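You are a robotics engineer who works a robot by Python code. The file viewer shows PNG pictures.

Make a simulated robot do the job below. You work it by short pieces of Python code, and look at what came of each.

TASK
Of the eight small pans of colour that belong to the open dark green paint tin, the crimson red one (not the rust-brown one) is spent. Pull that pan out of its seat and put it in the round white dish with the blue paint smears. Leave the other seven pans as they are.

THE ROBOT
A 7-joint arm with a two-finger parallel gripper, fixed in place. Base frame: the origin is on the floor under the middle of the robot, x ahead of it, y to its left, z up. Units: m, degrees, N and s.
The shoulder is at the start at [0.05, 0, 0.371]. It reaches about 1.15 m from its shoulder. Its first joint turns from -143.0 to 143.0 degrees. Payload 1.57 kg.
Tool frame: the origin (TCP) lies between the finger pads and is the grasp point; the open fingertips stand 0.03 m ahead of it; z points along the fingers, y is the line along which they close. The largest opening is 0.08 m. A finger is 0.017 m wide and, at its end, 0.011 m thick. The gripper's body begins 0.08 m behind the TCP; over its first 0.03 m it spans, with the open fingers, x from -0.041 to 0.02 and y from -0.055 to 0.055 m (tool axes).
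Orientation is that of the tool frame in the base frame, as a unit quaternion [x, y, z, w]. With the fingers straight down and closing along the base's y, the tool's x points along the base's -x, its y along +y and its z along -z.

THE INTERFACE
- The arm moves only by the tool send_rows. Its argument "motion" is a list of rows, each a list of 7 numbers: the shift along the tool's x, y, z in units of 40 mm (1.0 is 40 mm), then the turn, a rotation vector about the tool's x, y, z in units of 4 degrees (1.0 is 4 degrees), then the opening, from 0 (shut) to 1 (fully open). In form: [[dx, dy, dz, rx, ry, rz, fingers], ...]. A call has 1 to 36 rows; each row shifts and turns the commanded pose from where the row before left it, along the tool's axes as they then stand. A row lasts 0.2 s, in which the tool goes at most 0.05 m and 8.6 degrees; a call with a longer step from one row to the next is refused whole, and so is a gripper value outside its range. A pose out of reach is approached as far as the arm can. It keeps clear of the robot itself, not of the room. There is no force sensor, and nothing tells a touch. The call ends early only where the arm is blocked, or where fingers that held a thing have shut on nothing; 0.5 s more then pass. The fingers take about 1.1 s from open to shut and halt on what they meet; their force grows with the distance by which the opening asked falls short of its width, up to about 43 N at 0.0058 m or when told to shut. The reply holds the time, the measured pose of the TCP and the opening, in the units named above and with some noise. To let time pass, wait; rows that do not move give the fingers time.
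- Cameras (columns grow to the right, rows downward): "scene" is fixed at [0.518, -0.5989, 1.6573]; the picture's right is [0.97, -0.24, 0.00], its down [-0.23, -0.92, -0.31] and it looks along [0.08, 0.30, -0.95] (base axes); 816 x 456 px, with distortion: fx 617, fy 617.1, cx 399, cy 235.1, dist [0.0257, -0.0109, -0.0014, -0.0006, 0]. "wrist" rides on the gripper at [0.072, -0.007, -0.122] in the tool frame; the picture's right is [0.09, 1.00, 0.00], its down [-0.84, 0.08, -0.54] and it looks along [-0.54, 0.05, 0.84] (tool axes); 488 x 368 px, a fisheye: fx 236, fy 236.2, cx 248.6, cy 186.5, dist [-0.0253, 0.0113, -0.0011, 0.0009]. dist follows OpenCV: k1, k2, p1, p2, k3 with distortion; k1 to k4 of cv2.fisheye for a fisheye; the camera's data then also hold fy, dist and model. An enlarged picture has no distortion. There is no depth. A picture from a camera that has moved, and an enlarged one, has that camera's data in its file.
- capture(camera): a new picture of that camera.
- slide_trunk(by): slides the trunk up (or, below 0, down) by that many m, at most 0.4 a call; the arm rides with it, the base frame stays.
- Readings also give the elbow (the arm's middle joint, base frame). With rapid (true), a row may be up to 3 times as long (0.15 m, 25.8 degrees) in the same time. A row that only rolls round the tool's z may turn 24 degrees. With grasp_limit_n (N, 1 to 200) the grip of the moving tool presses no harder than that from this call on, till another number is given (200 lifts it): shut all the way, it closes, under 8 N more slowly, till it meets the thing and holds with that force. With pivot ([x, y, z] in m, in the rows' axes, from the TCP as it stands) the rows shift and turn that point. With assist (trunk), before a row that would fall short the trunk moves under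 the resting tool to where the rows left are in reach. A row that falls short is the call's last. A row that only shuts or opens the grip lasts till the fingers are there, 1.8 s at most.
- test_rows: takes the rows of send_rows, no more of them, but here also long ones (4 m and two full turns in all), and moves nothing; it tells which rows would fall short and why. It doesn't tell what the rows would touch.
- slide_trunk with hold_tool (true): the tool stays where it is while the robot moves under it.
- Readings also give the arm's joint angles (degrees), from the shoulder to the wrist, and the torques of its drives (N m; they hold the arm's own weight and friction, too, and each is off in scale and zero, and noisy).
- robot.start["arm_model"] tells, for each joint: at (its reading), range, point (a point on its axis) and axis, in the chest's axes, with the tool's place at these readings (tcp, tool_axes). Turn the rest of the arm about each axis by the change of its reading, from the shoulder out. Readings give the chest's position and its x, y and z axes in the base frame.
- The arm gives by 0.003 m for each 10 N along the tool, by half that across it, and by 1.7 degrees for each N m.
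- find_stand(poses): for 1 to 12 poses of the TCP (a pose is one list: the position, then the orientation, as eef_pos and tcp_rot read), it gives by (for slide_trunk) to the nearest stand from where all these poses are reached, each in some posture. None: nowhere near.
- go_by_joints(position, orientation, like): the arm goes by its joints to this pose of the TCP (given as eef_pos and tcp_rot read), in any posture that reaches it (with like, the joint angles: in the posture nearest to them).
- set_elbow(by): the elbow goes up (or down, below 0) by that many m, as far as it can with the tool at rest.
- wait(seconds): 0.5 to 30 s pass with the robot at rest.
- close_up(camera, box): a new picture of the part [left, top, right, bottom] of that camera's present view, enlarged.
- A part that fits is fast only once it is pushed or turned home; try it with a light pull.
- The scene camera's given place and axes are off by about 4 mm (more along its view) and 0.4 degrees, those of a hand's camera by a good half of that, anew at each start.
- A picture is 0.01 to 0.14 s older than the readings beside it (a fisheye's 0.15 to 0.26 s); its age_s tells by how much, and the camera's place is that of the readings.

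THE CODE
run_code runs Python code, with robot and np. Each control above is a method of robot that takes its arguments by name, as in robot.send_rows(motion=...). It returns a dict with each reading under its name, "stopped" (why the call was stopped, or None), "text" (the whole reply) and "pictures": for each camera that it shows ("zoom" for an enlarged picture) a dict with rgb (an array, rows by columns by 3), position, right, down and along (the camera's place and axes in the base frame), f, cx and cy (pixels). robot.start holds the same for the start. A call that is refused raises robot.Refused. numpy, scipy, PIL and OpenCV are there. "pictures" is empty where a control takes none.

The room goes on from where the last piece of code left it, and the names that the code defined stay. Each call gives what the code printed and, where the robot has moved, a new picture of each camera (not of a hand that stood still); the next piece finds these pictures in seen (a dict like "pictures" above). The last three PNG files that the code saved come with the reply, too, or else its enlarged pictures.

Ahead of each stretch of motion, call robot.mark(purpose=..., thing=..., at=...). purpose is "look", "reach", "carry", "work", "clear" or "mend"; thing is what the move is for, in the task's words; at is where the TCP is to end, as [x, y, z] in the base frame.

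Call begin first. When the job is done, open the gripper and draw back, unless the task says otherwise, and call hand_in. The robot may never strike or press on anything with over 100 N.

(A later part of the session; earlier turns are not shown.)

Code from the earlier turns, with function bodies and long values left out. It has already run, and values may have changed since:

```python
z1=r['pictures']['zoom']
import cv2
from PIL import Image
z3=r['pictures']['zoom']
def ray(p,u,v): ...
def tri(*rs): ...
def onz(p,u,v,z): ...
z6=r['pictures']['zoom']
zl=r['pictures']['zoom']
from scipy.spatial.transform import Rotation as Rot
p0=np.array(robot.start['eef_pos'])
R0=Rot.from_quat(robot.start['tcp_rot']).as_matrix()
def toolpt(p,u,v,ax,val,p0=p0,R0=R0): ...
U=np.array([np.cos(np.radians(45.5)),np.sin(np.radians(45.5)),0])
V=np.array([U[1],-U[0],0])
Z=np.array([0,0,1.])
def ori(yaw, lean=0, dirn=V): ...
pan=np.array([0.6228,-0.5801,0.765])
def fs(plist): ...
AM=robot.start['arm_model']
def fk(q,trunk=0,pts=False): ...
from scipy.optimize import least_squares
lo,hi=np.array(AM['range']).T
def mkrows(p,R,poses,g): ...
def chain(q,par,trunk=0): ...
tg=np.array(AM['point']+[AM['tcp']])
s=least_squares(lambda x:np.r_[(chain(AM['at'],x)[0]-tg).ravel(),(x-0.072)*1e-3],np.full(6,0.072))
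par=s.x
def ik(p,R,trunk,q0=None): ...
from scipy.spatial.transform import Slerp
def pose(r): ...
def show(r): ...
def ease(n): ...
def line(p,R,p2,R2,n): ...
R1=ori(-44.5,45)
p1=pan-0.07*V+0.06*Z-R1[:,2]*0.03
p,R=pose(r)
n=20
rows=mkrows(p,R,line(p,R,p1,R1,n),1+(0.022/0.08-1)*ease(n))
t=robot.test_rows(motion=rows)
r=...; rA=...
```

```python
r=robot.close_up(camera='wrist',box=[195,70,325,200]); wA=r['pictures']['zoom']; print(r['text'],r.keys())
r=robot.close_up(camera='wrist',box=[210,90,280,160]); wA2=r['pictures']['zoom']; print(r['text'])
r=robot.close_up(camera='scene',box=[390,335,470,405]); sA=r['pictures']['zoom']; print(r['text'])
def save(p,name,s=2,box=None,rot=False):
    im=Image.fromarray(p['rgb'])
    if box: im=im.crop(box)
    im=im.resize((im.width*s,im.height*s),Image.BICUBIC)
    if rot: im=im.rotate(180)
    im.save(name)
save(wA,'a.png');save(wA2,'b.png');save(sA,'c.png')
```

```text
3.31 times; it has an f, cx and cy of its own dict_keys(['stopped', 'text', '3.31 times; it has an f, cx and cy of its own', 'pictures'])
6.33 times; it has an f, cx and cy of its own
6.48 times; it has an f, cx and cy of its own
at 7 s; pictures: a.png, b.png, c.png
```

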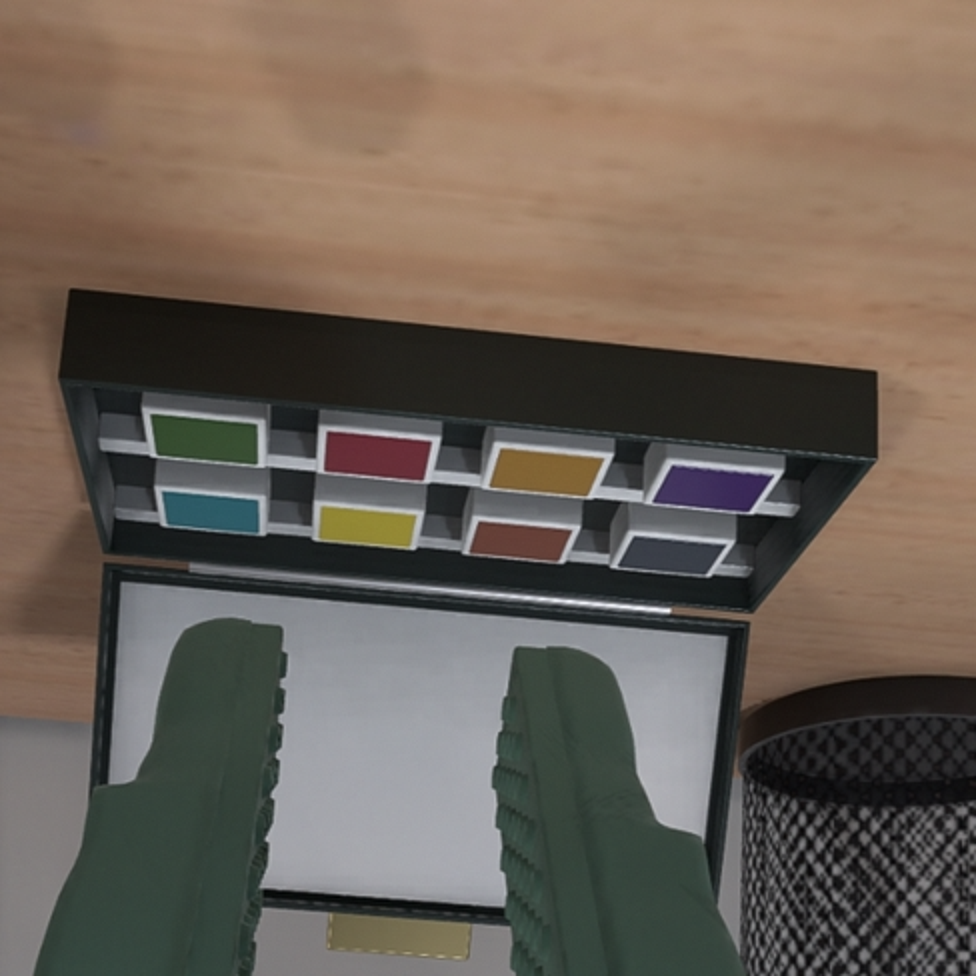

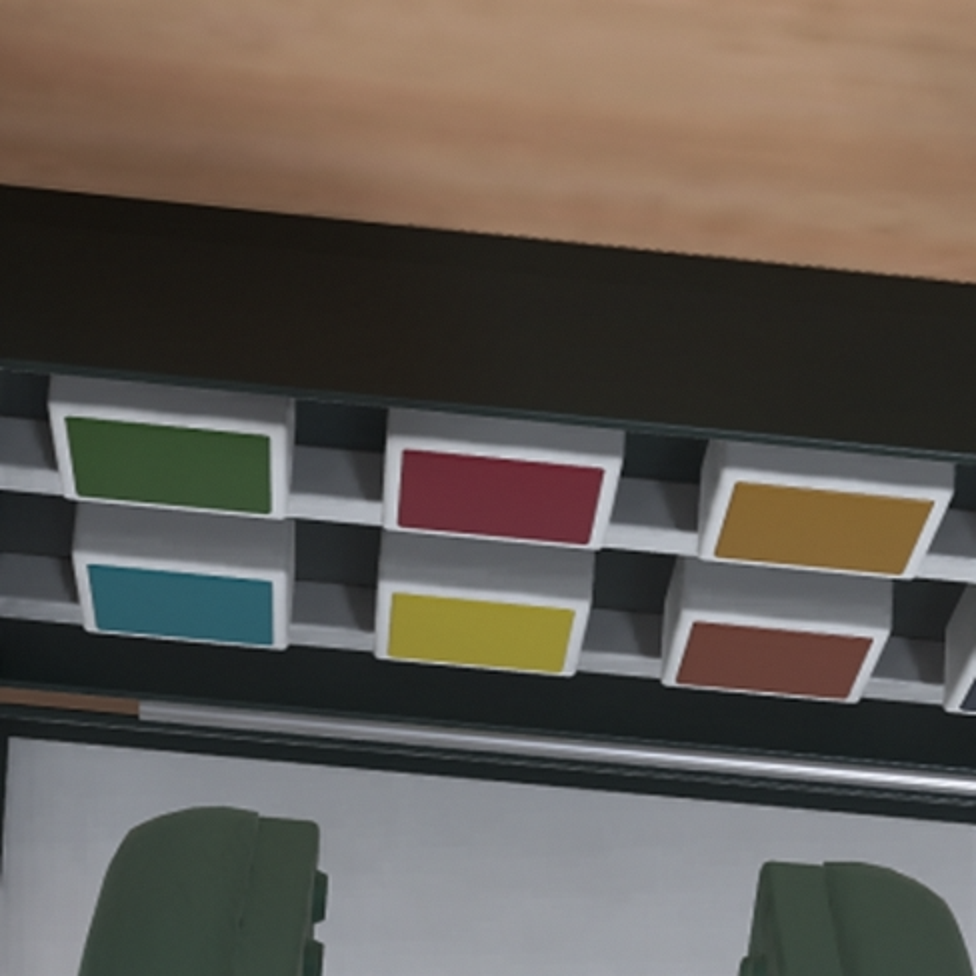

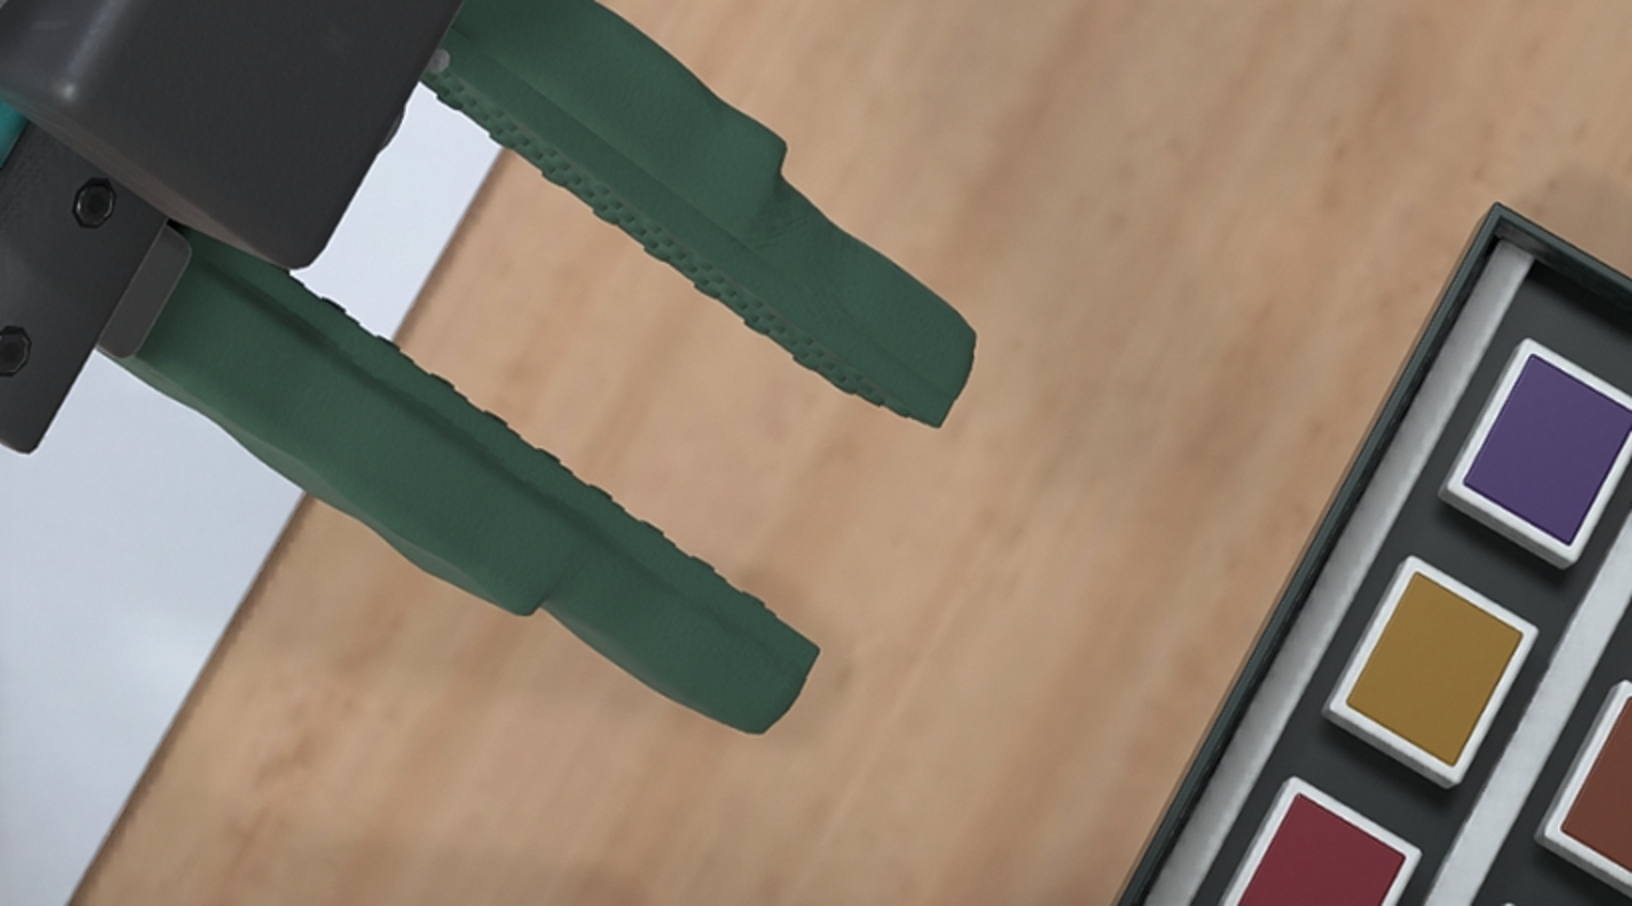

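```python
def uvz(p): return np.array([p@U,p@V,p[2]])*1000
def h(c): return (c[0]/2-0.25,c[1]/2-0.25)
def blob(p,seed,tol=28):
    im=cv2.GaussianBlur(p['rgb'],(3,3),0).astype(float)
    x,y=int(seed[0]),int(seed[1]); c=im[y-2:y+3,x-2:x+3].mean((0,1))
    w=np.array([190,190,195.]); 
    dist=np.linalg.norm(im-c,axis=2); m=(dist<0.45*np.linalg.norm(w-c)).astype(np.uint8)
    n,l=cv2.connectedComponents(m,connectivity=4); m=(l==l[y,x]); ys,xs=np.nonzero(m)
    return np.array([xs.mean(),ys.mean()]),m.sum()
names=['green','red','ochre','purple','teal','yellow','rust','grey']
sz1=dict(zip(names,[(268,318),(305,250),(340,183),(375,117),(334,357),(370,288),(405,221),(439,154)]))
swA=dict(zip(names,[(204,440),(376,457),(546,472),(712,488),(210,513),(368,526),(521,541),(672,555)]))
PW={}
for n in names:
    a,na=blob(z1,sz1[n]); b,nb=blob(wA,h(swA[n])); sz1[n]=a
    X,e=tri(ray(z1,*a),ray(wA,*b)); PW[n]=X; print(n,na,nb,uvz(X),e)
for n,a,b in [('rim near-green',(197,344),(60,377)),('rim near-purple',(360,42),(877,459)),('rim far grey',(510,130),(752,612)),('rim far teal',(355,436),(104,553))]:
    X,e=tri(ray(z1,*a),ray(wA,*h(b))); print(n,uvz(X),e)
    if 'near' in n:
        o,d=ray(wA,*h((70,290) if 'green' in n else (877,372))); print('  bottom',uvz(o+d*(X@V-o@V)/(d@V)))
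for n,a,b in [('mid rail end',(276,384),(101,444)),('mid rail end2',(427,93),(797,511))]:
    X,e=tri(ray(z1,*a),ray(wA,*h(b))); print(n,uvz(X),e)
for a,b in [((335,241),(388,440)),((385,151),(620,462)),((459,194),(595,549)),((410,285),(385,530))]:
    X,e=tri(ray(z3,*a),ray(wA2,*h(b))); print('red corner',uvz(X),e)
pA,RA=pose(rA)
print(RA.T@(wA['position']-pA))
for c in [(318,823),(258,816),(225,807),(185,808),(150,818),(130,829),(115,852),(98,900),(80,970),(327,880),(763,863),(826,863),(865,864),(905,877),(935,895),(955,925),(972,972)]:
    print(c,toolpt(wA2,*h(c),2,0.0295,pA,RA)*1000)
for c in [(940,427),(962,385),(975,345),(972,328),(930,290),(820,650),(800,695),(765,732),(745,733),(700,712)]:
    print(c,uvz(onz(sA,*h(c),0.83)))
```

```text
green 1788 1086 [ -5.9479 850.4858 765.3345] [0.0017, 0.0017]
red 1730 1040 [ 20.8742 850.6054 765.414 ] [0.002, 0.002]
ochre 1689 7183 [ 36.1805 849.7863 771.7819] [0.0128, 0.0128]
purple 1649 122123 [ 51.3038 848.6486 792.2802] [0.0212, 0.0212]
teal 1828 86792 [ 10.6026 874.539  787.1249] [0.0162, 0.0162]
yellow 1771 818 [ 20.7375 876.9046 765.3448] [0.0021, 0.0021]
rust 1730 140697 [ 41.7596 876.5193 770.384 ] [0.0075, 0.0075]
grey 1680 124334 [ 53.1774 875.168  780.6393] [0.0212, 0.0212]
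rim near-green [-26.0611 832.8896 766.903 ] [0.0013, 0.0013]
  bottom [-27.4047 832.8896 752.763 ]
rim near-purple [ 95.0098 833.8181 767.1887] [0.0025, 0.0025]
  bottom [ 92.446  833.8181 752.966 ]
rim far grey [ 94.4914 895.3737 766.6816] [0.0026, 0.0026]
rim far teal [-25.9309 895.2117 766.3868] [0.0023, 0.0023]
mid rail end [-23.9375 863.7461 760.9919] [0.0017, 0.0017]
mid rail end2 [ 92.3302 863.757  761.5009] [0.0022, 0.0022]
red corner [ 11.6029 842.6676 765.6224] [0.0017, 0.0017]
red corner [ 30.2162 843.0927 765.4337] [0.002, 0.002]
red corner [ 29.9694 858.5677 765.3231] [0.0024, 0.0024]
red corner [ 11.6967 858.3137 765.4191] [0.0018, 0.0018]
[ 0.0705 -0.0068 -0.1223]
(318, 823) [  3.8799 -12.8209  29.5   ]
(258, 816) [  3.9897 -16.1034  29.5   ]
(225, 807) [  4.3514 -17.9156  29.5   ]
(185, 808) [  4.0927 -20.0844  29.5   ]
(150, 818) [  3.3305 -21.9712  29.5   ]
(130, 829) [  2.5818 -23.0471  29.5   ]
(115, 852) [  1.1411 -23.8438  29.5   ]
(98, 900) [ -1.8347 -24.7392  29.5   ]
(80, 970) [ -6.2422 -25.6954  29.5   ]
(327, 880) [  0.5391 -12.1498  29.5   ]
(763, 863) [ 3.7634 11.7096 29.5   ]
(826, 863) [ 4.0822 15.1647 29.5   ]
(865, 864) [ 4.2204 17.3125 29.5   ]
(905, 877) [ 3.6525 19.6294 29.5   ]
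(935, 895) [ 2.732 21.456 29.5  ]
(955, 925) [ 1.0295 22.8641 29.5   ]
(972, 972) [-1.7529 24.3008 29.5   ]
(940, 427) [ 37.3014 791.6859 830.    ]
(962, 385) [ 42.1032 791.5656 830.    ]
(975, 345) [ 46.2805 790.7514 830.    ]
(972, 328) [ 47.6197 789.6543 830.    ]
(930, 290) [ 48.7949 784.0862 830.    ]
(820, 650) [ 11.899  792.0406 830.    ]
(800, 695) [  7.0395 792.4773 830.    ]
(765, 732) [  2.1129 791.2271 830.    ]
(745, 733) [  1.0114 789.5421 830.    ]
(700, 712) [  0.5051 784.6242 830.    ]
at 7 s; pictures: none, as the robot has not moved
```

```python
def proj(p,X):
    d=X-np.array(p['position']); z=d@np.array(p['along'])
    return p['cx']+p['f']*(d@np.array(p['right']))/z, p['cy']+p['f']*(d@np.array(p['down']))/z
def avg(cam,box,n=4):
    ps=[robot.close_up(camera=cam,box=box)['pictures']['zoom'] for i in range(n)]
    p=dict(ps[0]); p['rgb']=np.mean([q['rgb'] for q in ps],0).round().astype(np.uint8)
    for k in('position','right','down','along'): p[k]=np.mean([q[k] for q in ps],0)
    return p
def rect(p,z,u0,u1,v0,v1,s=12):
    uu,vv=np.meshgrid(np.arange(u0,u1,1/s),np.arange(v0,v1,1/s))
    X=(uu[...,None]*U+vv[...,None]*V)/1000+Z*z
    a,b=proj(p,X); return cv2.remap(p['rgb'],a.astype(np.float32),b.astype(np.float32),cv2.INTER_CUBIC)
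sT=avg('scene',[440,370,510,440])
im=rect(sT,0.7654,-30,70,825,900)
def grid(im,u0,v0,s=12,step=5):
    im=im.copy()
    for i in range(0,im.shape[1],s*step): cv2.line(im,(i,0),(i,10),(0,255,255),1); cv2.putText(im,str(u0+i//s),(i,22),0,0.35,(0,255,255))
    for j in range(0,im.shape[0],s*step): cv2.line(im,(0,j),(10,j),(0,255,255),1); cv2.putText(im,str(v0+j//s),(12,j+4),0,0.35,(0,255,255))
    return im
Image.fromarray(grid(im,-30,825)).save('a.png')
pr=rect(sT,0.7654,17,29,830,872,4).astype(float).mean(1)
print([(830+i/4,*map(int,c)) for i,c in enumerate(pr) if not 846<830+i/4<855])
pr=rect(sT,0.7654,0,46,846,855,4).astype(float).mean(0)
print([(i/4,int(c[1])) for i,c in enumerate(pr) if not 17<i/4<29])
wT=avg('wrist',[195,95,245,145]); save(wT,'b.png')
wT2=avg('wrist',[272,103,322,153]); save(wT2,'c.png')
```

```text
[(830.0, 160, 129, 104), (830.25, 160, 130, 104), (830.5, 161, 131, 105), (830.75, 162, 132, 106), (831.0, 163, 133, 107), (831.25, 163, 134, 108), (831.5, 164, 134, 108), (831.75, 165, 135, 109), (832.0, 169, 141, 116), (832.25, 140, 114, 92), (832.5, 121, 99, 81), (832.75, 111, 98, 85), (833.0, 52, 51, 46), (833.25, 60, 66, 65), (833.5, 53, 62, 61), (833.75, 57, 65, 64), (834.0, 48, 56, 55), (834.25, 39, 45, 44), (834.5, 38, 40, 40), (834.75, 24, 26, 26), (835.0, 18, 20, 20), (835.25, 40, 41, 41), (835.5, 83, 84, 84), (835.75, 95, 97, 96), (836.0, 102, 104, 104), (836.25, 108, 111, 110), (836.5, 113, 115, 114), (836.75, 118, 120, 119), (837.0, 121, 124, 123), (837.25, 124, 127, 127), (837.5, 128, 131, 131), (837.75, 131, 134, 134), (838.0, 135, 139, 139), (838.25, 143, 147, 147), (838.5, 152, 157, 157), (838.75, 157, 162, 163), (839.0, 161, 166, 167), (839.25, 149, 153, 154), (839.5, 114, 118, 118), (839.75, 49, 52, 52), (840.0, 42, 45, 45), (840.25,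 46, 49, 50), (840.5, 47, 50, 50), (840.75, 48, 51, 51), (841.0, 48, 51, 51), (841.25, 49, 51, 52), (841.5, 49, 52, 52), (841.75, 49, 52, 52), (842.0, 44, 48, 48), (842.25, 85, 88, 89), (842.5, 106, 110, 111), (842.75, 146, 152, 154), (843.0, 200, 206, 209), (843.25, 201, 208, 211), (843.5, 195, 202, 204), (843.75, 217, 218, 220), (844.0, 170, 149, 154), (844.25, 91, 45, 52), (844.5, 112, 53, 62), (844.75, 108, 46, 55), (845.0, 110, 48, 56), (845.25, 110, 48, 56), (845.5, 110, 48, 57), (845.75, 110, 48, 56), (846.0, 110, 48, 57), (855.0, 108, 46, 55), (855.25, 108, 46, 55), (855.5, 108, 47, 55), (855.75, 108, 46, 55), (856.0, 108, 46, 55), (856.25, 108, 46, 55), (856.5, 108, 46, 55), (856.75, 109, 47, 56), (857.0, 103, 44, 53), (857.25, 69, 28, 35), (857.5, 168, 154, 158), (857.75, 217, 220, 223), (858.0, 201, 208, 211), (858.25, 195, 200, 202), (858.5, 167, 171, 173), (858.75, 97, 100, 100), (859.0, 28, 31, 31), (859.25, 37, 39, 39), (859.5, 38, 40, 40), (859.75, 39, 41, 41), (860.0, 39, 42, 42), (860.25, 40, 42, 42), (860.5, 40, 42, 43), (860.75, 38, 40, 40), (861.0, 48, 49, 49), (861.25, 72, 74, 74), (861.5, 136, 140, 142), (861.75, 168, 174, 177), (862.0, 166, 172, 175), (862.25, 172, 178, 181), (862.5, 175, 181, 184), (862.75, 177, 184, 187), (863.0, 179, 185, 188), (863.25, 179, 186, 189), (863.5, 181, 187, 190), (863.75, 181, 188, 191), (864.0, 181, 188, 191), (864.25, 181, 188, 191), (864.5, 182, 188, 192), (864.75, 180, 187, 190), (865.0, 180, 186, 189), (865.25, 176, 182, 184), (865.5, 149, 154, 156), (865.75, 83, 87, 87), (866.0, 34, 37, 37), (866.25, 42, 45, 45), (866.5, 42, 45, 46), (866.75, 43, 45, 46), (867.0, 43, 45, 46), (867.25, 43, 46, 46), (867.5, 43, 46, 46), (867.75, 43, 46, 46), (868.0, 38, 41, 41), (868.25, 76, 79, 80), (868.5, 107, 111, 112), (868.75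, 101, 106, 107), (869.0, 152, 157, 160), (869.25, 201, 207, 210), (869.5, 200, 206, 210), (869.75, 191, 198, 201), (870.0, 202, 206, 201), (870.25, 182, 181, 146), (870.5, 152, 145, 71), (870.75, 159, 149, 55), (871.0, 154, 144, 45), (871.25, 155, 145, 45), (871.5, 155, 145, 45), (871.75, 155, 145, 45)]
[(0.0, 81), (0.25, 81), (0.5, 81), (0.75, 81), (1.0, 81), (1.25, 81), (1.5, 81), (1.75, 82), (2.0, 82), (2.25, 82), (2.5, 82), (2.75, 82), (3.0, 82), (3.25, 81), (3.5, 86), (3.75, 65), (4.0, 129), (4.25, 218), (4.5, 202), (4.75, 204), (5.0, 202), (5.25, 147), (5.5, 41), (5.75, 44), (6.0, 46), (6.25, 46), (6.5, 46), (6.75, 46), (7.0, 46), (7.25, 46), (7.5, 47), (7.75, 46), (8.0, 47), (8.25, 47), (8.5, 46), (8.75, 46), (9.0, 45), (9.25, 43), (9.5, 41), (9.75, 38), (10.0, 35), (10.25, 31), (10.5, 29), (10.75, 27), (11.0, 25), (11.25, 25), (11.5, 25), (11.75, 25), (12.0, 25), (12.25, 21), (12.5, 34), (12.75, 89), (13.0, 89), (13.25, 94), (13.5, 161), (13.75, 194), (14.0, 200), (14.25, 205), (14.5, 205), (14.75, 71), (15.0, 28), (15.25, 47), (15.5, 45), (15.75, 46), (16.0, 45), (16.25, 46), (16.5, 46), (16.75, 46), (17.0, 46), (29.0, 49), (29.25, 49), (29.5, 49), (29.75, 49), (30.0, 49), (30.25, 49), (30.5, 52), (30.75, 43), (31.0, 73), (31.25, 211), (31.5, 215), (31.75, 211), (32.0, 210), (32.25, 180), (32.5, 68), (32.75, 49), (33.0, 56), (33.25, 55), (33.5, 56), (33.75, 56), (34.0, 56), (34.25, 56), (34.5, 56), (34.75, 56), (35.0, 56), (35.25, 56), (35.5, 55), (35.75, 54), (36.0, 53), (36.25, 50), (36.5, 47), (36.75, 42), (37.0, 38), (37.25, 33), (37.5, 30), (37.75, 27), (38.0, 26), (38.25, 26), (38.5, 26), (38.75, 26), (39.0, 24), (39.25, 25), (39.5, 74), (39.75, 90), (40.0, 90), (40.25, 91), (40.5, 145), (40.75, 195), (41.0, 207), (41.25, 209), (41.5, 222), (41.75, 145),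 (42.0, 83), (42.25, 106), (42.5, 108), (42.75, 108), (43.0, 108), (43.25, 108), (43.5, 108), (43.75, 108), (44.0, 108), (44.25, 108), (44.5, 108), (44.75, 108), (45.0, 108), (45.25, 108), (45.5, 108), (45.75, 108)]
at 7 s; pictures: a.png, b.png, c.png
```

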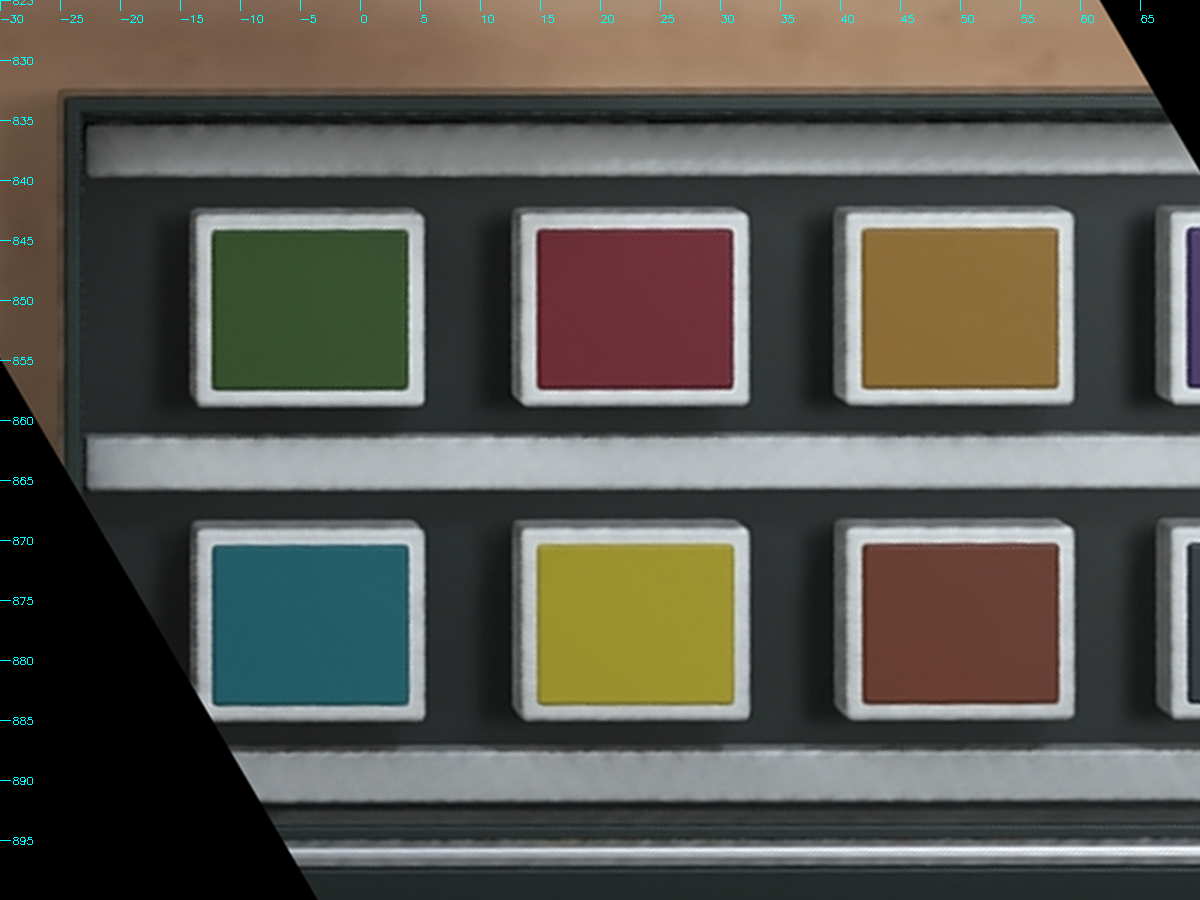

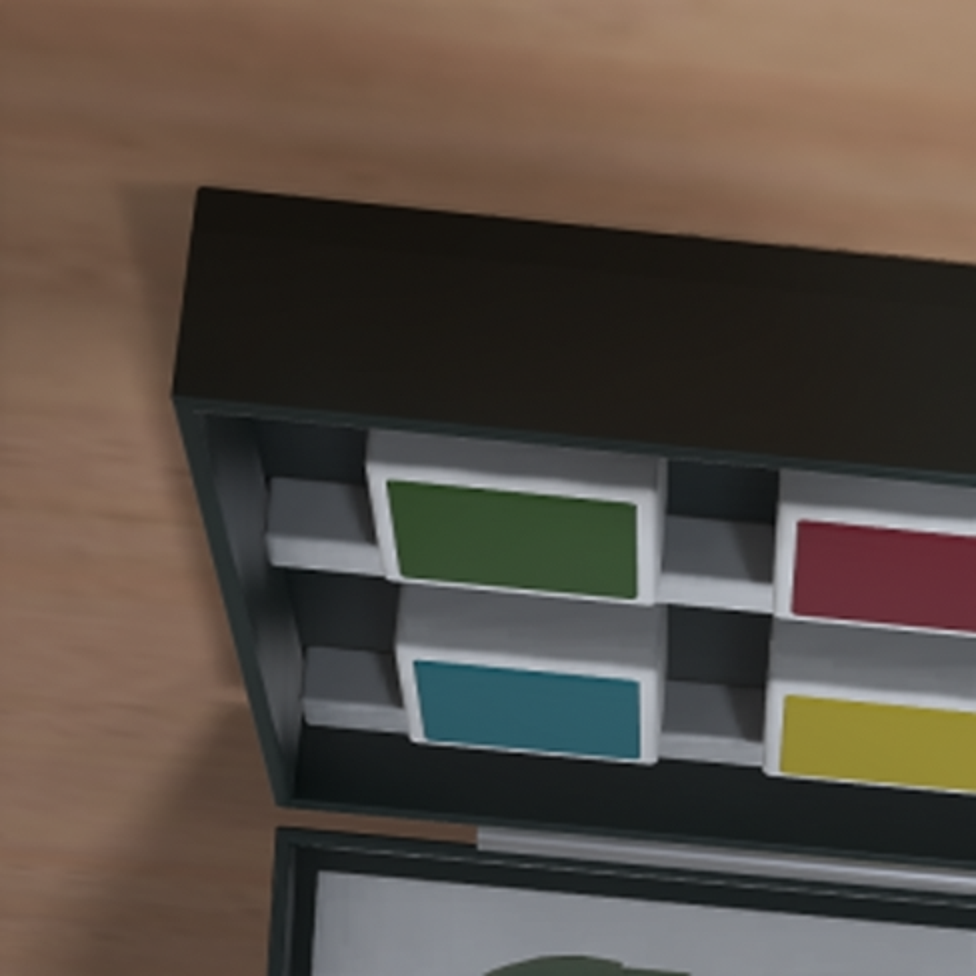

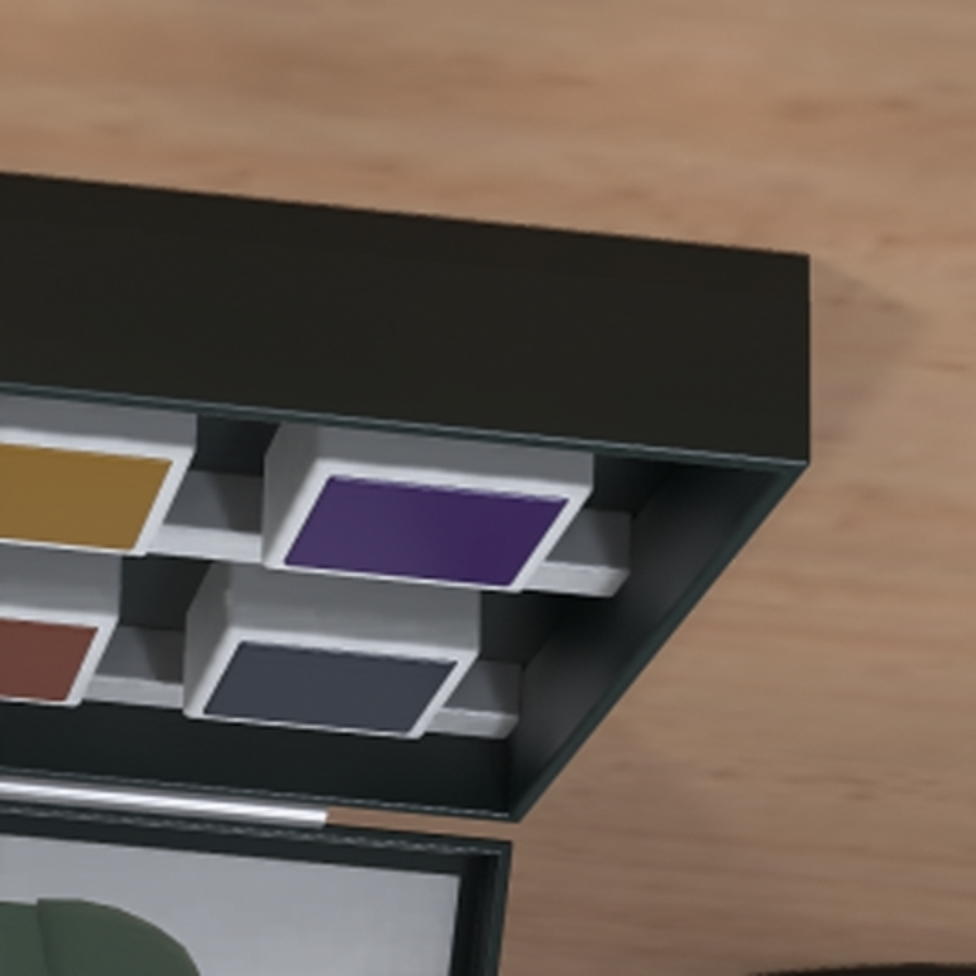

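```python
from scipy.ndimage import map_coordinates, gaussian_filter
B=np.array([U,V,Z]).T
cent={'green':(-27,0),'red':(0,0),'ochre':(27,0),'purple':(54,0),'teal':(-27,26),'yellow':(0,26),'rust':(27,26),'grey':(54,26)}
def tin2w(x,P):  # x: u,v,z (mm), rotvec (deg, base axes)
    return (Rot.from_rotvec(np.radians(x[3:6])).apply(np.asarray(P,float).reshape(-1,3)@B.T)+B@x[:3]).reshape(np.shape(P))/1000
def paint_samples(use=names,hu=8.1,hv=6.6):
    P=[];T=[];N=[]
    for n in use:
        cu,cv_=cent[n]
        for s in np.linspace(-0.7,0.7,7):
            for sg in(-1,1):
                P.append((cu+s*hu,cv_+sg*hv,0));T.append((1,0,0));N.append((0,sg,0))
                P.append((cu+sg*hu,cv_+s*hv,0));T.append((0,1,0));N.append((sg,0,0))
    return np.array(P),np.array(T,float),np.array(N,float)
def find_edges(p,x,P,T,N,rng):
    a=np.array(proj(p,tin2w(x,P))).T; t=np.array(proj(p,tin2w(x,P+T))).T-a; o=np.array(proj(p,tin2w(x,P+N))).T-a
    n=np.c_[t[:,1],-t[:,0]]; n/=np.linalg.norm(n,axis=1)[:,None]; n*=np.sign((n*o).sum(1))[:,None]
    g=gaussian_filter(p['rgb'].min(2).astype(float),0.7)
    s=np.arange(-rng,rng+.01,0.1); Q=a[:,None]+s[None,:,None]*n[:,None]
    I=map_coordinates(g,[Q[...,1],Q[...,0]],order=3,mode='nearest'); G=np.gradient(I,0.1,axis=1)
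    k=G.argmax(1); H,W=g.shape
    ok=(G.max(1)>12)&(k>0)&(k<len(s)-1)&(a[:,0]>5)&(a[:,0]<W-5)&(a[:,1]>5)&(a[:,1]<H-5)
    return a+s[k][:,None]*n,n,ok
def fit_tin(p,x0,use=names,free=(0,1,2,5),rngs=(6,3,2),verbose=True):
    P,T,N=paint_samples(use); x=np.array(x0,float); free=list(free)
    for rng in rngs:
        e,n,ok=find_edges(p,x,P,T,N,rng)
        def f(y):
            xx=x.copy(); xx[free]=y[:-2]
            return ((np.array(proj(p,tin2w(xx,P+N*[y[-2],y[-1],0]))).T-e)*n).sum(1)[ok]
        s=least_squares(f,np.r_[x[free],0,0],loss='cauchy',f_scale=rng/5); x[free]=s.x[:-2]
    if verbose: print('fit',x.round(2),'grow',s.x[-2:].round(2),'n',ok.sum(),'med',np.median(np.abs(s.fun)).round(2))
    return x
xs=fit_tin(sT,[22.9,850.7,765.4,0,0,0]); xs=fit_tin(z1,xs,rngs=(2,2))
wA=avg('wrist',[195,70,325,200])
xw=fit_tin(wA,[18.9,850.7,765.4,0,0,0]); xw6=fit_tin(wA,xw,free=range(6),rngs=(2,2))
# heights by intersecting rays with known vertical planes
def on_v(p,x,c,v):
    o,d=ray(p,*c); Rr=Rot.from_rotvec(np.radians(x[3:6])).as_matrix()
    o=B.T@Rr.T@(o*1000-B@x[:3]); d=B.T@Rr.T@d
    return o+d*(v-o[1])/d[1]
for p in (wT,wT2):
    for k in('position','right','down','along'): p[k]=wA[k]
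for x in (xw,xw6):
  for n,p,c,v in [('rim',wT,(173,398),-17.85),('bot',wT,(199,187),-17.85),('rim',wT2,(809,461),-17.85),('bot',wT2,(809,255),-17.85),('rail top near',wT,(266,534),11),('rail top far',wT,(274,566),15),('rail bot',wT,(272,478),11),('rail far',wT2,(613,597),15),('far rim',wT,(277,805),44),('far rim',wT2,(519,823),44),('pan near',wT,(510,474),-8),('pan far',wT,(520,592),8),('paint near',wT,(510,491),-6.6),('paint far',wT,(520,587),6.6),('pan2 far',wT,(530,753),34)]:
    print(n,on_v(p,x,h(c),v).round(2))
```

```text
fit [ 22.55 850.6  768.86   0.     0.     0.09] grow [0.09 0.09] n 209 med 0.15
fit [ 22.59 850.53 768.66   0.     0.     0.13] grow [0.07 0.07] n 224 med 0.19
fit [ 19.04 853.93 763.53   0.     0.    -0.72] grow [ 0.08 -0.07] n 224 med 0.06
fit [ 19.02 853.96 763.53   0.1    0.02  -0.66] grow [ 0.08 -0.05] n 224 med 0.06
rim [-47.25 -17.85   2.03]
bot [-47.21 -17.85 -12.63]
rim [ 74.42 -17.85   1.81]
bot [ 74.47 -17.85 -12.83]
rail top near [-45.18  11.    -4.29]
rail top far [-44.99  15.    -3.94]
rail bot [-45.2  11.   -8.6]
rail far [72.53 15.   -4.03]
far rim [-47.14  44.     1.7 ]
far rim [74.57 44.    1.85]
pan near [-27.    -8.    -0.41]
pan far [-26.93   8.    -0.23]
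paint near [-27.02  -6.6    0.04]
paint far [-26.84   6.6    0.1 ]
pan2 far [-27.11  34.    -0.12]
rim [-47.22 -17.85   2.  ]
bot [-47.19 -17.85 -12.65]
rim [ 74.45 -17.85   1.74]
bot [ 74.47 -17.85 -12.88]
rail top near [-45.18  11.    -4.27]
rail top far [-45.    15.    -3.91]
rail bot [-45.21  11.    -8.58]
rail far [72.51 15.   -4.04]
far rim [-47.18  44.     1.77]
far rim [74.52 44.    1.87]
pan near [-26.98  -8.    -0.43]
pan far [-26.92   8.    -0.22]
paint near [-26.99  -6.6    0.03]
paint far [-26.84   6.6    0.11]
pan2 far [-27.14  34.    -0.07]
at 7 s; pictures: 138_zoom.png, 139_zoom.png, 140_zoom.png
```

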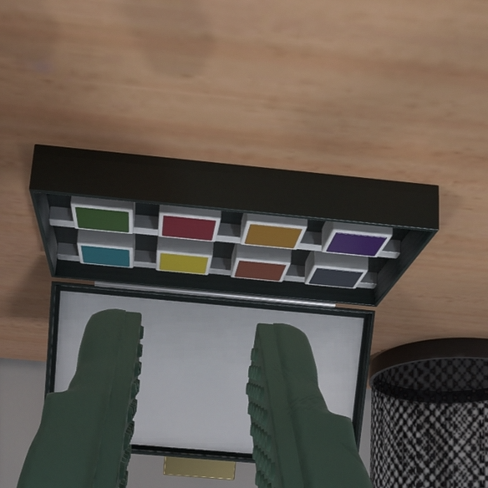

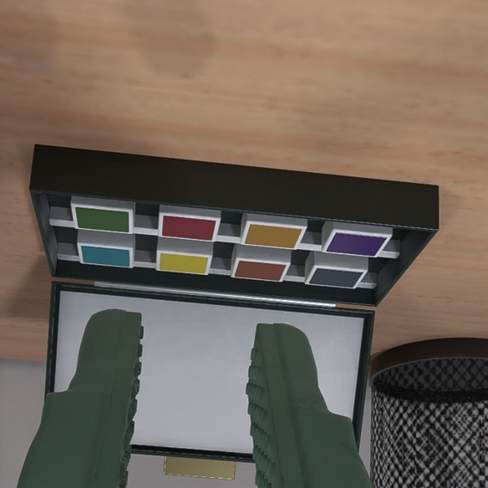

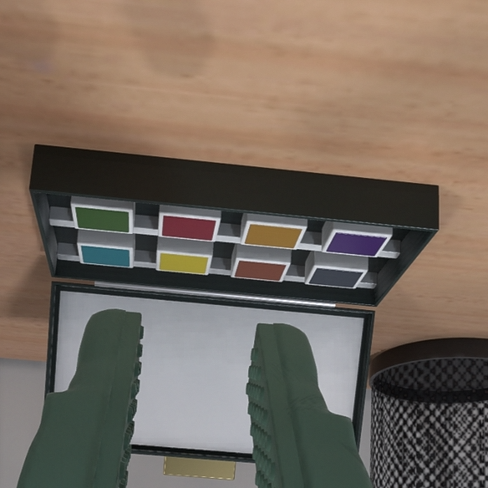

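```python
def Rtin(phi,th,rho):
    # tool axes as columns in (u,v,z) coordinates; hand comes from the +u side for phi>0
    f,t,r=np.radians([phi,th,rho]); c=np.array([np.cos(f),np.sin(f),0]); n=np.array([-np.sin(f),np.cos(f),0]); z=np.array([0,0,1.])
    c2=c*np.cos(r)-z*np.sin(r); up=z*np.cos(r)+c*np.sin(r)
    return np.array([-n*np.cos(t)-up*np.sin(t),c2,n*np.sin(t)-up*np.cos(t)]).T
def finger_pts(kind):
    ys=np.arange(0,11.01,0.2); s=np.arange(0,12,0.2); out=[]
    for y in ys:
        i=0 if kind=='box' else np.interp(y,[0,6.5,7.9,9.6,10.6,11],[0,0,0.15,0.9,2.0,3.0])
        out+= [np.c_[-i-s,np.full_like(s,y),np.full_like(s,-i)],np.c_[np.full_like(s,-i),np.full_like(s,y),-i-s]]
    return np.vstack(out)
FP={k:finger_pts(k) for k in('box','round')}
def Hf(u,v,m):
    H=np.full(u.shape,-8.4); w=np.zeros(u.shape,int)
    k=(abs(abs(v)-13)<2+m); H[k]=-3.9; w[k]=1
    k=((abs(abs(u)-27)<9.5+m)&(abs(v)<8+m))|((abs(v-26)<8+m)&((abs(u)<9.5+m)|(abs(u)>17.5-m))); H[k]=0; w[k]=2
    k=(v<-16.25+m)&(v>-17.85-m); H[k]=2.0; w[k]=3
    return H,w
def evalg(phi,th,rho,s0,kind,m=0.2,pen=0.0,full=False):
    R=Rtin(phi,th,rho); n=np.array([-np.sin(np.radians(phi)),np.cos(np.radians(phi)),0])
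    half=np.array([9.5,8,0])@R[:,1]; o=n*s0+np.array([0,0,-2.0]); o=o-R[:,1]*(o@R[:,1])
    lifts=[]
    for sg in(-1,1):
        Q=FP[kind].copy(); Q[:,1]=sg*(Q[:,1]+half-pen); W=Q@R.T+o
        H,w=Hf(W[:,0],W[:,1],m); L=H-W[:,2]; lifts.append([L[w==j].max() if (w==j).any() else -9 for j in(1,2,3)])
    lf=np.max(lifts); o=o+[0,0,lf]; ds=[]
    for sg in(-1,1):
        q=R.T@(np.array([9.5*sg,8*sg,0])-o); dz=R.T@np.array([0,0,-1.])
        ds.append(min(-q[0]/dz[0],-q[2]/dz[2]))
    return (min(ds),np.round(ds,2),o.round(2),np.round(lf-np.array(lifts),2).tolist()) if full else min(ds)
import itertools,time
t0=time.time()
for kind,pen in(('box',0),('box',0.8),('round',0)):
    for th in(25,32,40,45):
        best=max(((evalg(phi,th,rho,s0,kind,0.15,pen),phi,rho,s0) for phi in range(26,44,2) for rho in(0,1.5,3,4.5) for s0 in np.arange(-1.5,1.6,0.5)))
        print(kind,pen,th,np.round(best,2),evalg(best[1],th,best[2],best[3],kind,0.15,pen,True)[1:])
print(time.time()-t0)
```

```text
box 0 25 [ 2.13 36.    1.5  -1.  ] (array([2.31, 2.13]), array([ 0.55, -0.84, -2.69]), [[1.66, 0.0, 0.27], [0.6, 1.48, 8.31]])
box 0 32 [ 1.74 36.    1.5  -0.5 ] (array([1.74, 2.14]), array([ 0.25, -0.44, -2.68]), [[1.68, 0.46, 0.0], [0.61, 1.91, 8.32]])
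box 0 40 [ 1.18 36.    3.   -0.5 ] (array([1.18, 1.77]), array([ 0.21, -0.47, -2.28]), [[2.55, 2.18, 0.0], [0.39, 0.56, 8.71]])
box 0 45 [ 0.8 36.   3.   0. ] (array([0.8, 2.1]), array([-0.08, -0.06, -2.33]), [[2.54, 2.33, 0.0], [0.35, 0.36, 8.66]])
box 0.8 25 [ 2.48 40.    1.5   0.  ] (array([2.48, 3.16]), array([-0.04, -0.03, -2.85]), [[1.5, 0.0, 0.27], [0.46, 0.21, 8.15]])
box 0.8 32 [ 2.2 36.   1.5 -0.5] (array([2.2, 2.6]), array([ 0.25, -0.44, -3.14]), [[1.23, 0.0, 0.37], [0.17, 1.45, 7.86]])
box 0.8 40 [ 1.61 36.    3.   -0.5 ] (array([1.61, 2.21]), array([ 0.21, -0.47, -2.72]), [[2.11, 1.74, 0.29], [0.0, 0.12, 8.28]])
box 0.8 45 [ 1.22 36.    3.   -0.5 ] (array([1.22, 1.52]), array([ 0.21, -0.47, -2.26]), [[2.57, 2.97, 0.03], [0.46, 0.0, 8.74]])
round 0 25 [ 2.55 40.    1.5  -0.5 ] (array([2.55, 3.18]), array([ 0.28, -0.42, -3.1 ]), [[1.23, 0.0, 2.29], [0.31, 0.21, 7.9]])
round 0 32 [ 3.14 40.    0.    0.  ] (array([3.14, 3.17]), array([ 0.  ,  0.  , -3.18]), [[0.72, 0.0, 0.64], [0.72, 1.59, 7.82]])
round 0 40 [ 2.89 38.    1.5  -0.5 ] (array([3.01, 2.89]), array([ 0.27, -0.43, -3.37]), [[0.98, 1.24, 0.0], [0.04, 0.74, 7.63]])
round 0 45 [ 2.46 38.    1.5   0.  ] (array([2.46, 3.11]), array([-0.04, -0.03, -3.24]), [[1.12, 1.63, 0.0], [0.17, 0.65, 7.76]])
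0.9902310371398926
at 7 s; pictures: none, as the robot has not moved
```

```python
for i in range(3):
    r=robot.capture(camera='wrist'); q=r['pictures']['wrist']; print(q['position'],q['along'],q['right'],r['text'][:200])
def camR(p):
    M=np.array([p['right'],p['down'],p['along']]).T; return Rot.from_matrix(M).as_matrix()
Rm=Rot.from_matrix([R0.T@camR(zl),RA.T@camR(wA)]); print(Rm.as_rotvec(degrees=True)); Rm=Rm.mean().as_matrix()
cm=np.array([0.0707,-0.006,-0.1218])
def toolpose(p):
    R=camR(p)@Rm.T; return np.array(p['position'])-R@cm,R
print(toolpose(wA)[0],chain(rA['joint angles'],par,0.117)[1][-1])
tinw=tin2w(xw,[0,0,0]); Rt=Rot.from_rotvec(np.radians(xw[3:])).as_matrix()
G=np.array([0.0035,0,0.031])
for th in(38,39,40,41,42,43,44):
    R=Rt@B@Rtin(36,th,2.5); out=[]
    for hh in(-0.002,0.008,0.018):
        q,e=ik(tinw+Z*hh-R@G,R,0.117,np.array(rA['joint angles'])); P=chain(q,par,0.117)[1]
        t=robot.test_rows(motion=mkrows(*toolpose(wA),[(tinw+Z*hh-R@G,R)],0.3))['text']
        out.append((round(e,1),q.round(0),np.interp(0.3736,P@V,P[:,2]).round(3),t[:40]))
    print(th,np.linalg.det(R).round(2),*out,sep='\n   ')
wF=avg('wrist',[207,125,290,190]); save(wF,'a.png',3,box=(0,120,488,330))
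```

```text
[ 0.457  -0.4293  0.8817] [ 0.7338 -0.6451 -0.2129] [ 0.6487  0.7585 -0.0627] taken
[ 0.457  -0.4293  0.8817] [ 0.7338 -0.6451 -0.2129] [ 0.6487  0.7585 -0.0627] taken
[ 0.457  -0.4293  0.8817] [ 0.7338 -0.6451 -0.2129] [ 0.6487  0.7585 -0.0627] taken
[[-26.3449 -24.2614  82.1622]
 [-26.4738 -24.1959  82.2341]]
[ 0.5589 -0.5198  0.8457] [ 0.5566 -0.5181  0.8472]
38
   1.0
   (np.float64(9.9), array([ 37.,  23.,  -2.,  -5., -28.,  34.,  34.]), np.float64(0.799), 'would fall short: row 1 (row 1: the arm ')
   (np.float64(13.6), array([ 37.,  23.,  -2.,  -5., -28.,  34.,  34.]), np.float64(0.804), 'would fall short: row 1 (row 1: the arm ')
   (np.float64(17.4), array([ 37.,  22.,  -2.,  -5., -28.,  34.,  34.]), np.float64(0.809), 'would fall short: row 1 (row 1: the arm ')
39
   1.0
   (np.float64(6.8), array([ 37.,  23.,  -2.,  -5., -29.,  34.,  34.]), np.float64(0.798), 'would fall short: row 1 (row 1: the arm ')
   (np.float64(10.5), array([ 37.,  23.,  -2.,  -5., -29.,  34.,  34.]), np.float64(0.803), 'would fall short: row 1 (row 1: the arm ')
   (np.float64(14.3), array([ 37.,  22.,  -2.,  -5., -29.,  34.,  34.]), np.float64(0.808), 'would fall short: row 1 (row 1: the arm ')
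40
   1.0
   (np.float64(3.8), array([ 36.,  23.,  -2.,  -5., -29.,  33.,  34.]), np.float64(0.798), 'would fall short: row 1 (row 1: the arm ')
   (np.float64(7.4), array([ 36.,  23.,  -2.,  -5., -29.,  33.,  34.]), np.float64(0.803), 'would fall short: row 1 (row 1: the arm ')
   (np.float64(11.2), array([ 36.,  22.,  -2.,  -5., -29.,  33.,  34.]), np.float64(0.808), 'would fall short: row 1 (row 1: the arm ')
41
   1.0
   (np.float64(0.7), array([ 36.,  23.,  -2.,  -5., -30.,  33.,  35.]), np.float64(0.797), 'every row is in reach')
   (np.float64(4.4), array([ 36.,  23.,  -2.,  -4., -30.,  33.,  34.]), np.float64(0.802), 'would fall short: row 1 (row 1: the arm ')
   (np.float64(8.1), array([ 36.,  22.,  -2.,  -4., -30.,  33.,  34.]), np.float64(0.807), 'would fall short: row 1 (row 1: the arm ')
42
   1.0
   (np.float64(0.0), array([ 34.,  21.,  -1.,  -1., -31.,  31.,  38.]), np.float64(0.833), 'every row is in reach')
   (np.float64(1.3), array([ 36.,  23.,  -2.,  -4., -31.,  33.,  35.]), np.float64(0.801), 'every row is in reach')
   (np.float64(5.0), array([ 36.,  22.,  -2.,  -4., -31.,  33.,  34.]), np.float64(0.806), 'would fall short: row 1 (row 1: the arm ')
43
   1.0
   (np.float64(0.0), array([ 36.,  20.,  -2.,   1., -31.,  29.,  41.]), np.float64(0.85), 'every row is in reach')
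   (np.float64(0.0), array([ 34.,  21.,  -1.,  -2., -32.,  31.,  37.]), np.float64(0.832), 'every row is in reach')
   (np.float64(2.0), array([ 36.,  22.,  -2.,  -4., -32.,  33.,  34.]), np.float64(0.805), 'every row is in reach')
44
   1.0
   (np.float64(0.0), array([ 37.,  19.,  -3.,   2., -31.,  28.,  43.]), np.float64(0.862), 'every row is in reach')
   (np.float64(0.0), array([ 36.,  20.,  -2.,   0., -31.,  29.,  40.]), np.float64(0.852), 'every row is in reach')
   (np.float64(0.0), array([ 34.,  21.,  -1.,  -2., -32.,  31.,  37.]), np.float64(0.83), 'every row is in reach')
at 7 s; pictures: scene, wrist, a.png
```

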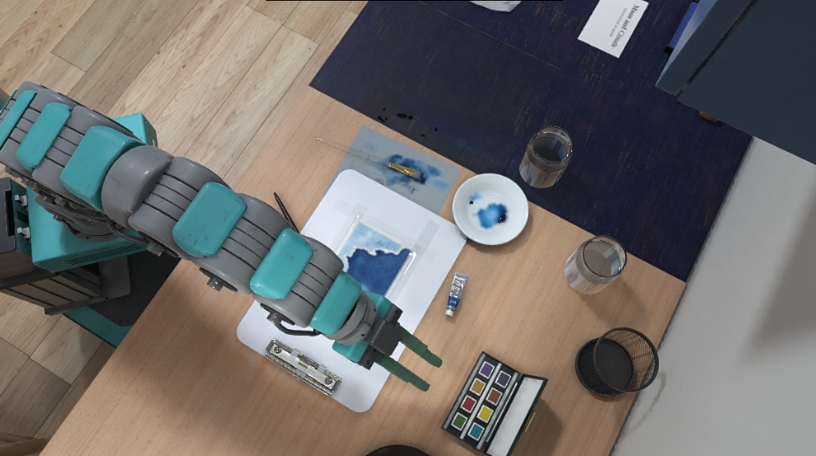

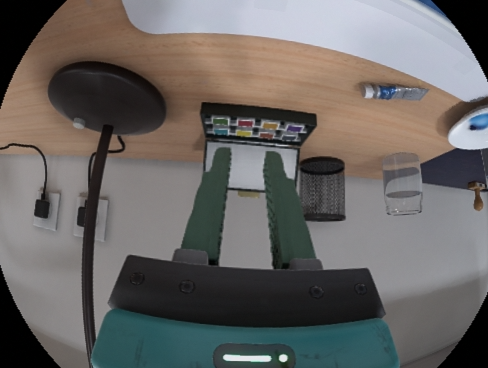

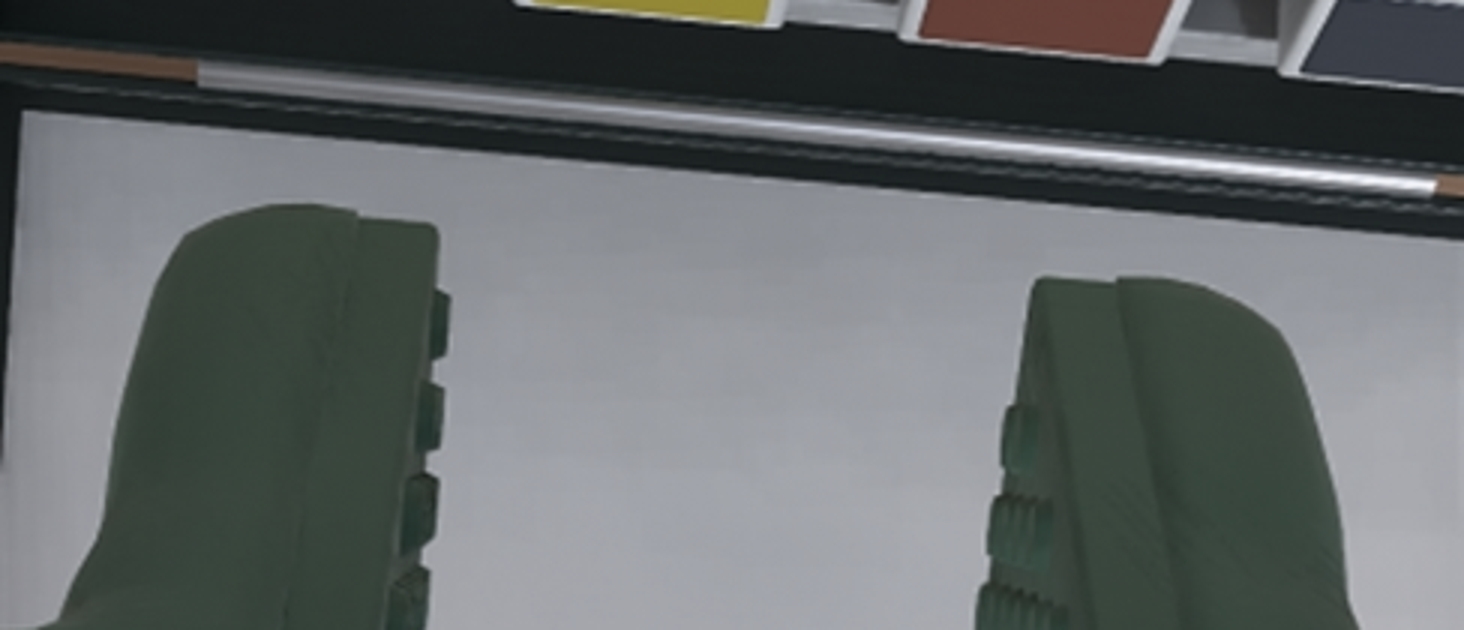

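```python
pc,Rc=toolpose(wA)   # commanded pose as I track it
def goG(g2,R2,n,grip,test=True,**kw):
    global pc,Rc,last
    ps=[(g-R@G,R) for g,R in line(pc+Rc@G,Rc,g2,R2,n)]
    rows=mkrows(pc,Rc,ps,grip)
    if test:
        t=robot.test_rows(motion=rows)['text']
        if 'every row' not in t: print(t); return None
    last=robot.send_rows(motion=rows,**kw); pc,Rc=ps[-1]; show(last); return last
Rg=Rt@B@Rtin(36,44.5,2.5)
robot.mark(purpose='reach',thing='the crimson red pan',at=[float(x) for x in tinw-Z*0.0025-Rg@G])
r=goG(tinw+Z*0.008,Rg,12,0.026/0.08)
wB=avg('wrist',[185,90,315,220],2); pB,RB=toolpose(wB); print((pB-pc)*1000,Rot.from_matrix(RB@Rc.T).as_rotvec(degrees=True))
wB2=avg('wrist',[207,110,290,193],2)
sB=avg('scene',[435,370,505,440],2)
save(wB,'a.png');save(wB2,'b.png');Image.fromarray(grid(rect(sB,0.7687,-30,70,815,890),-30,815)).save('c.png')
```

```text
{'stopped': None, 'clock': 10.0, 'eef_pos': [0.6194, -0.5647, 0.7977], 'tcp_rot': [0.597, 0.707, -0.263, 0.271], 'width': 0.0262, 'joint angles': [50.3, 20.5, -10.5, -1.5, -25.4, 31.3, 42.8], 'joint torques': [0.55, -22.01, 2.43, -4.69, -1.06, -0.2, 0.08], 'trunk travel left (down, up)': [-0.208, 0.002]}
[-1.4531  0.6557  0.0935] [-0.1119  0.1228 -0.2424]
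at 10 s; pictures: scene, wrist, a.png, b.png, c.png
```

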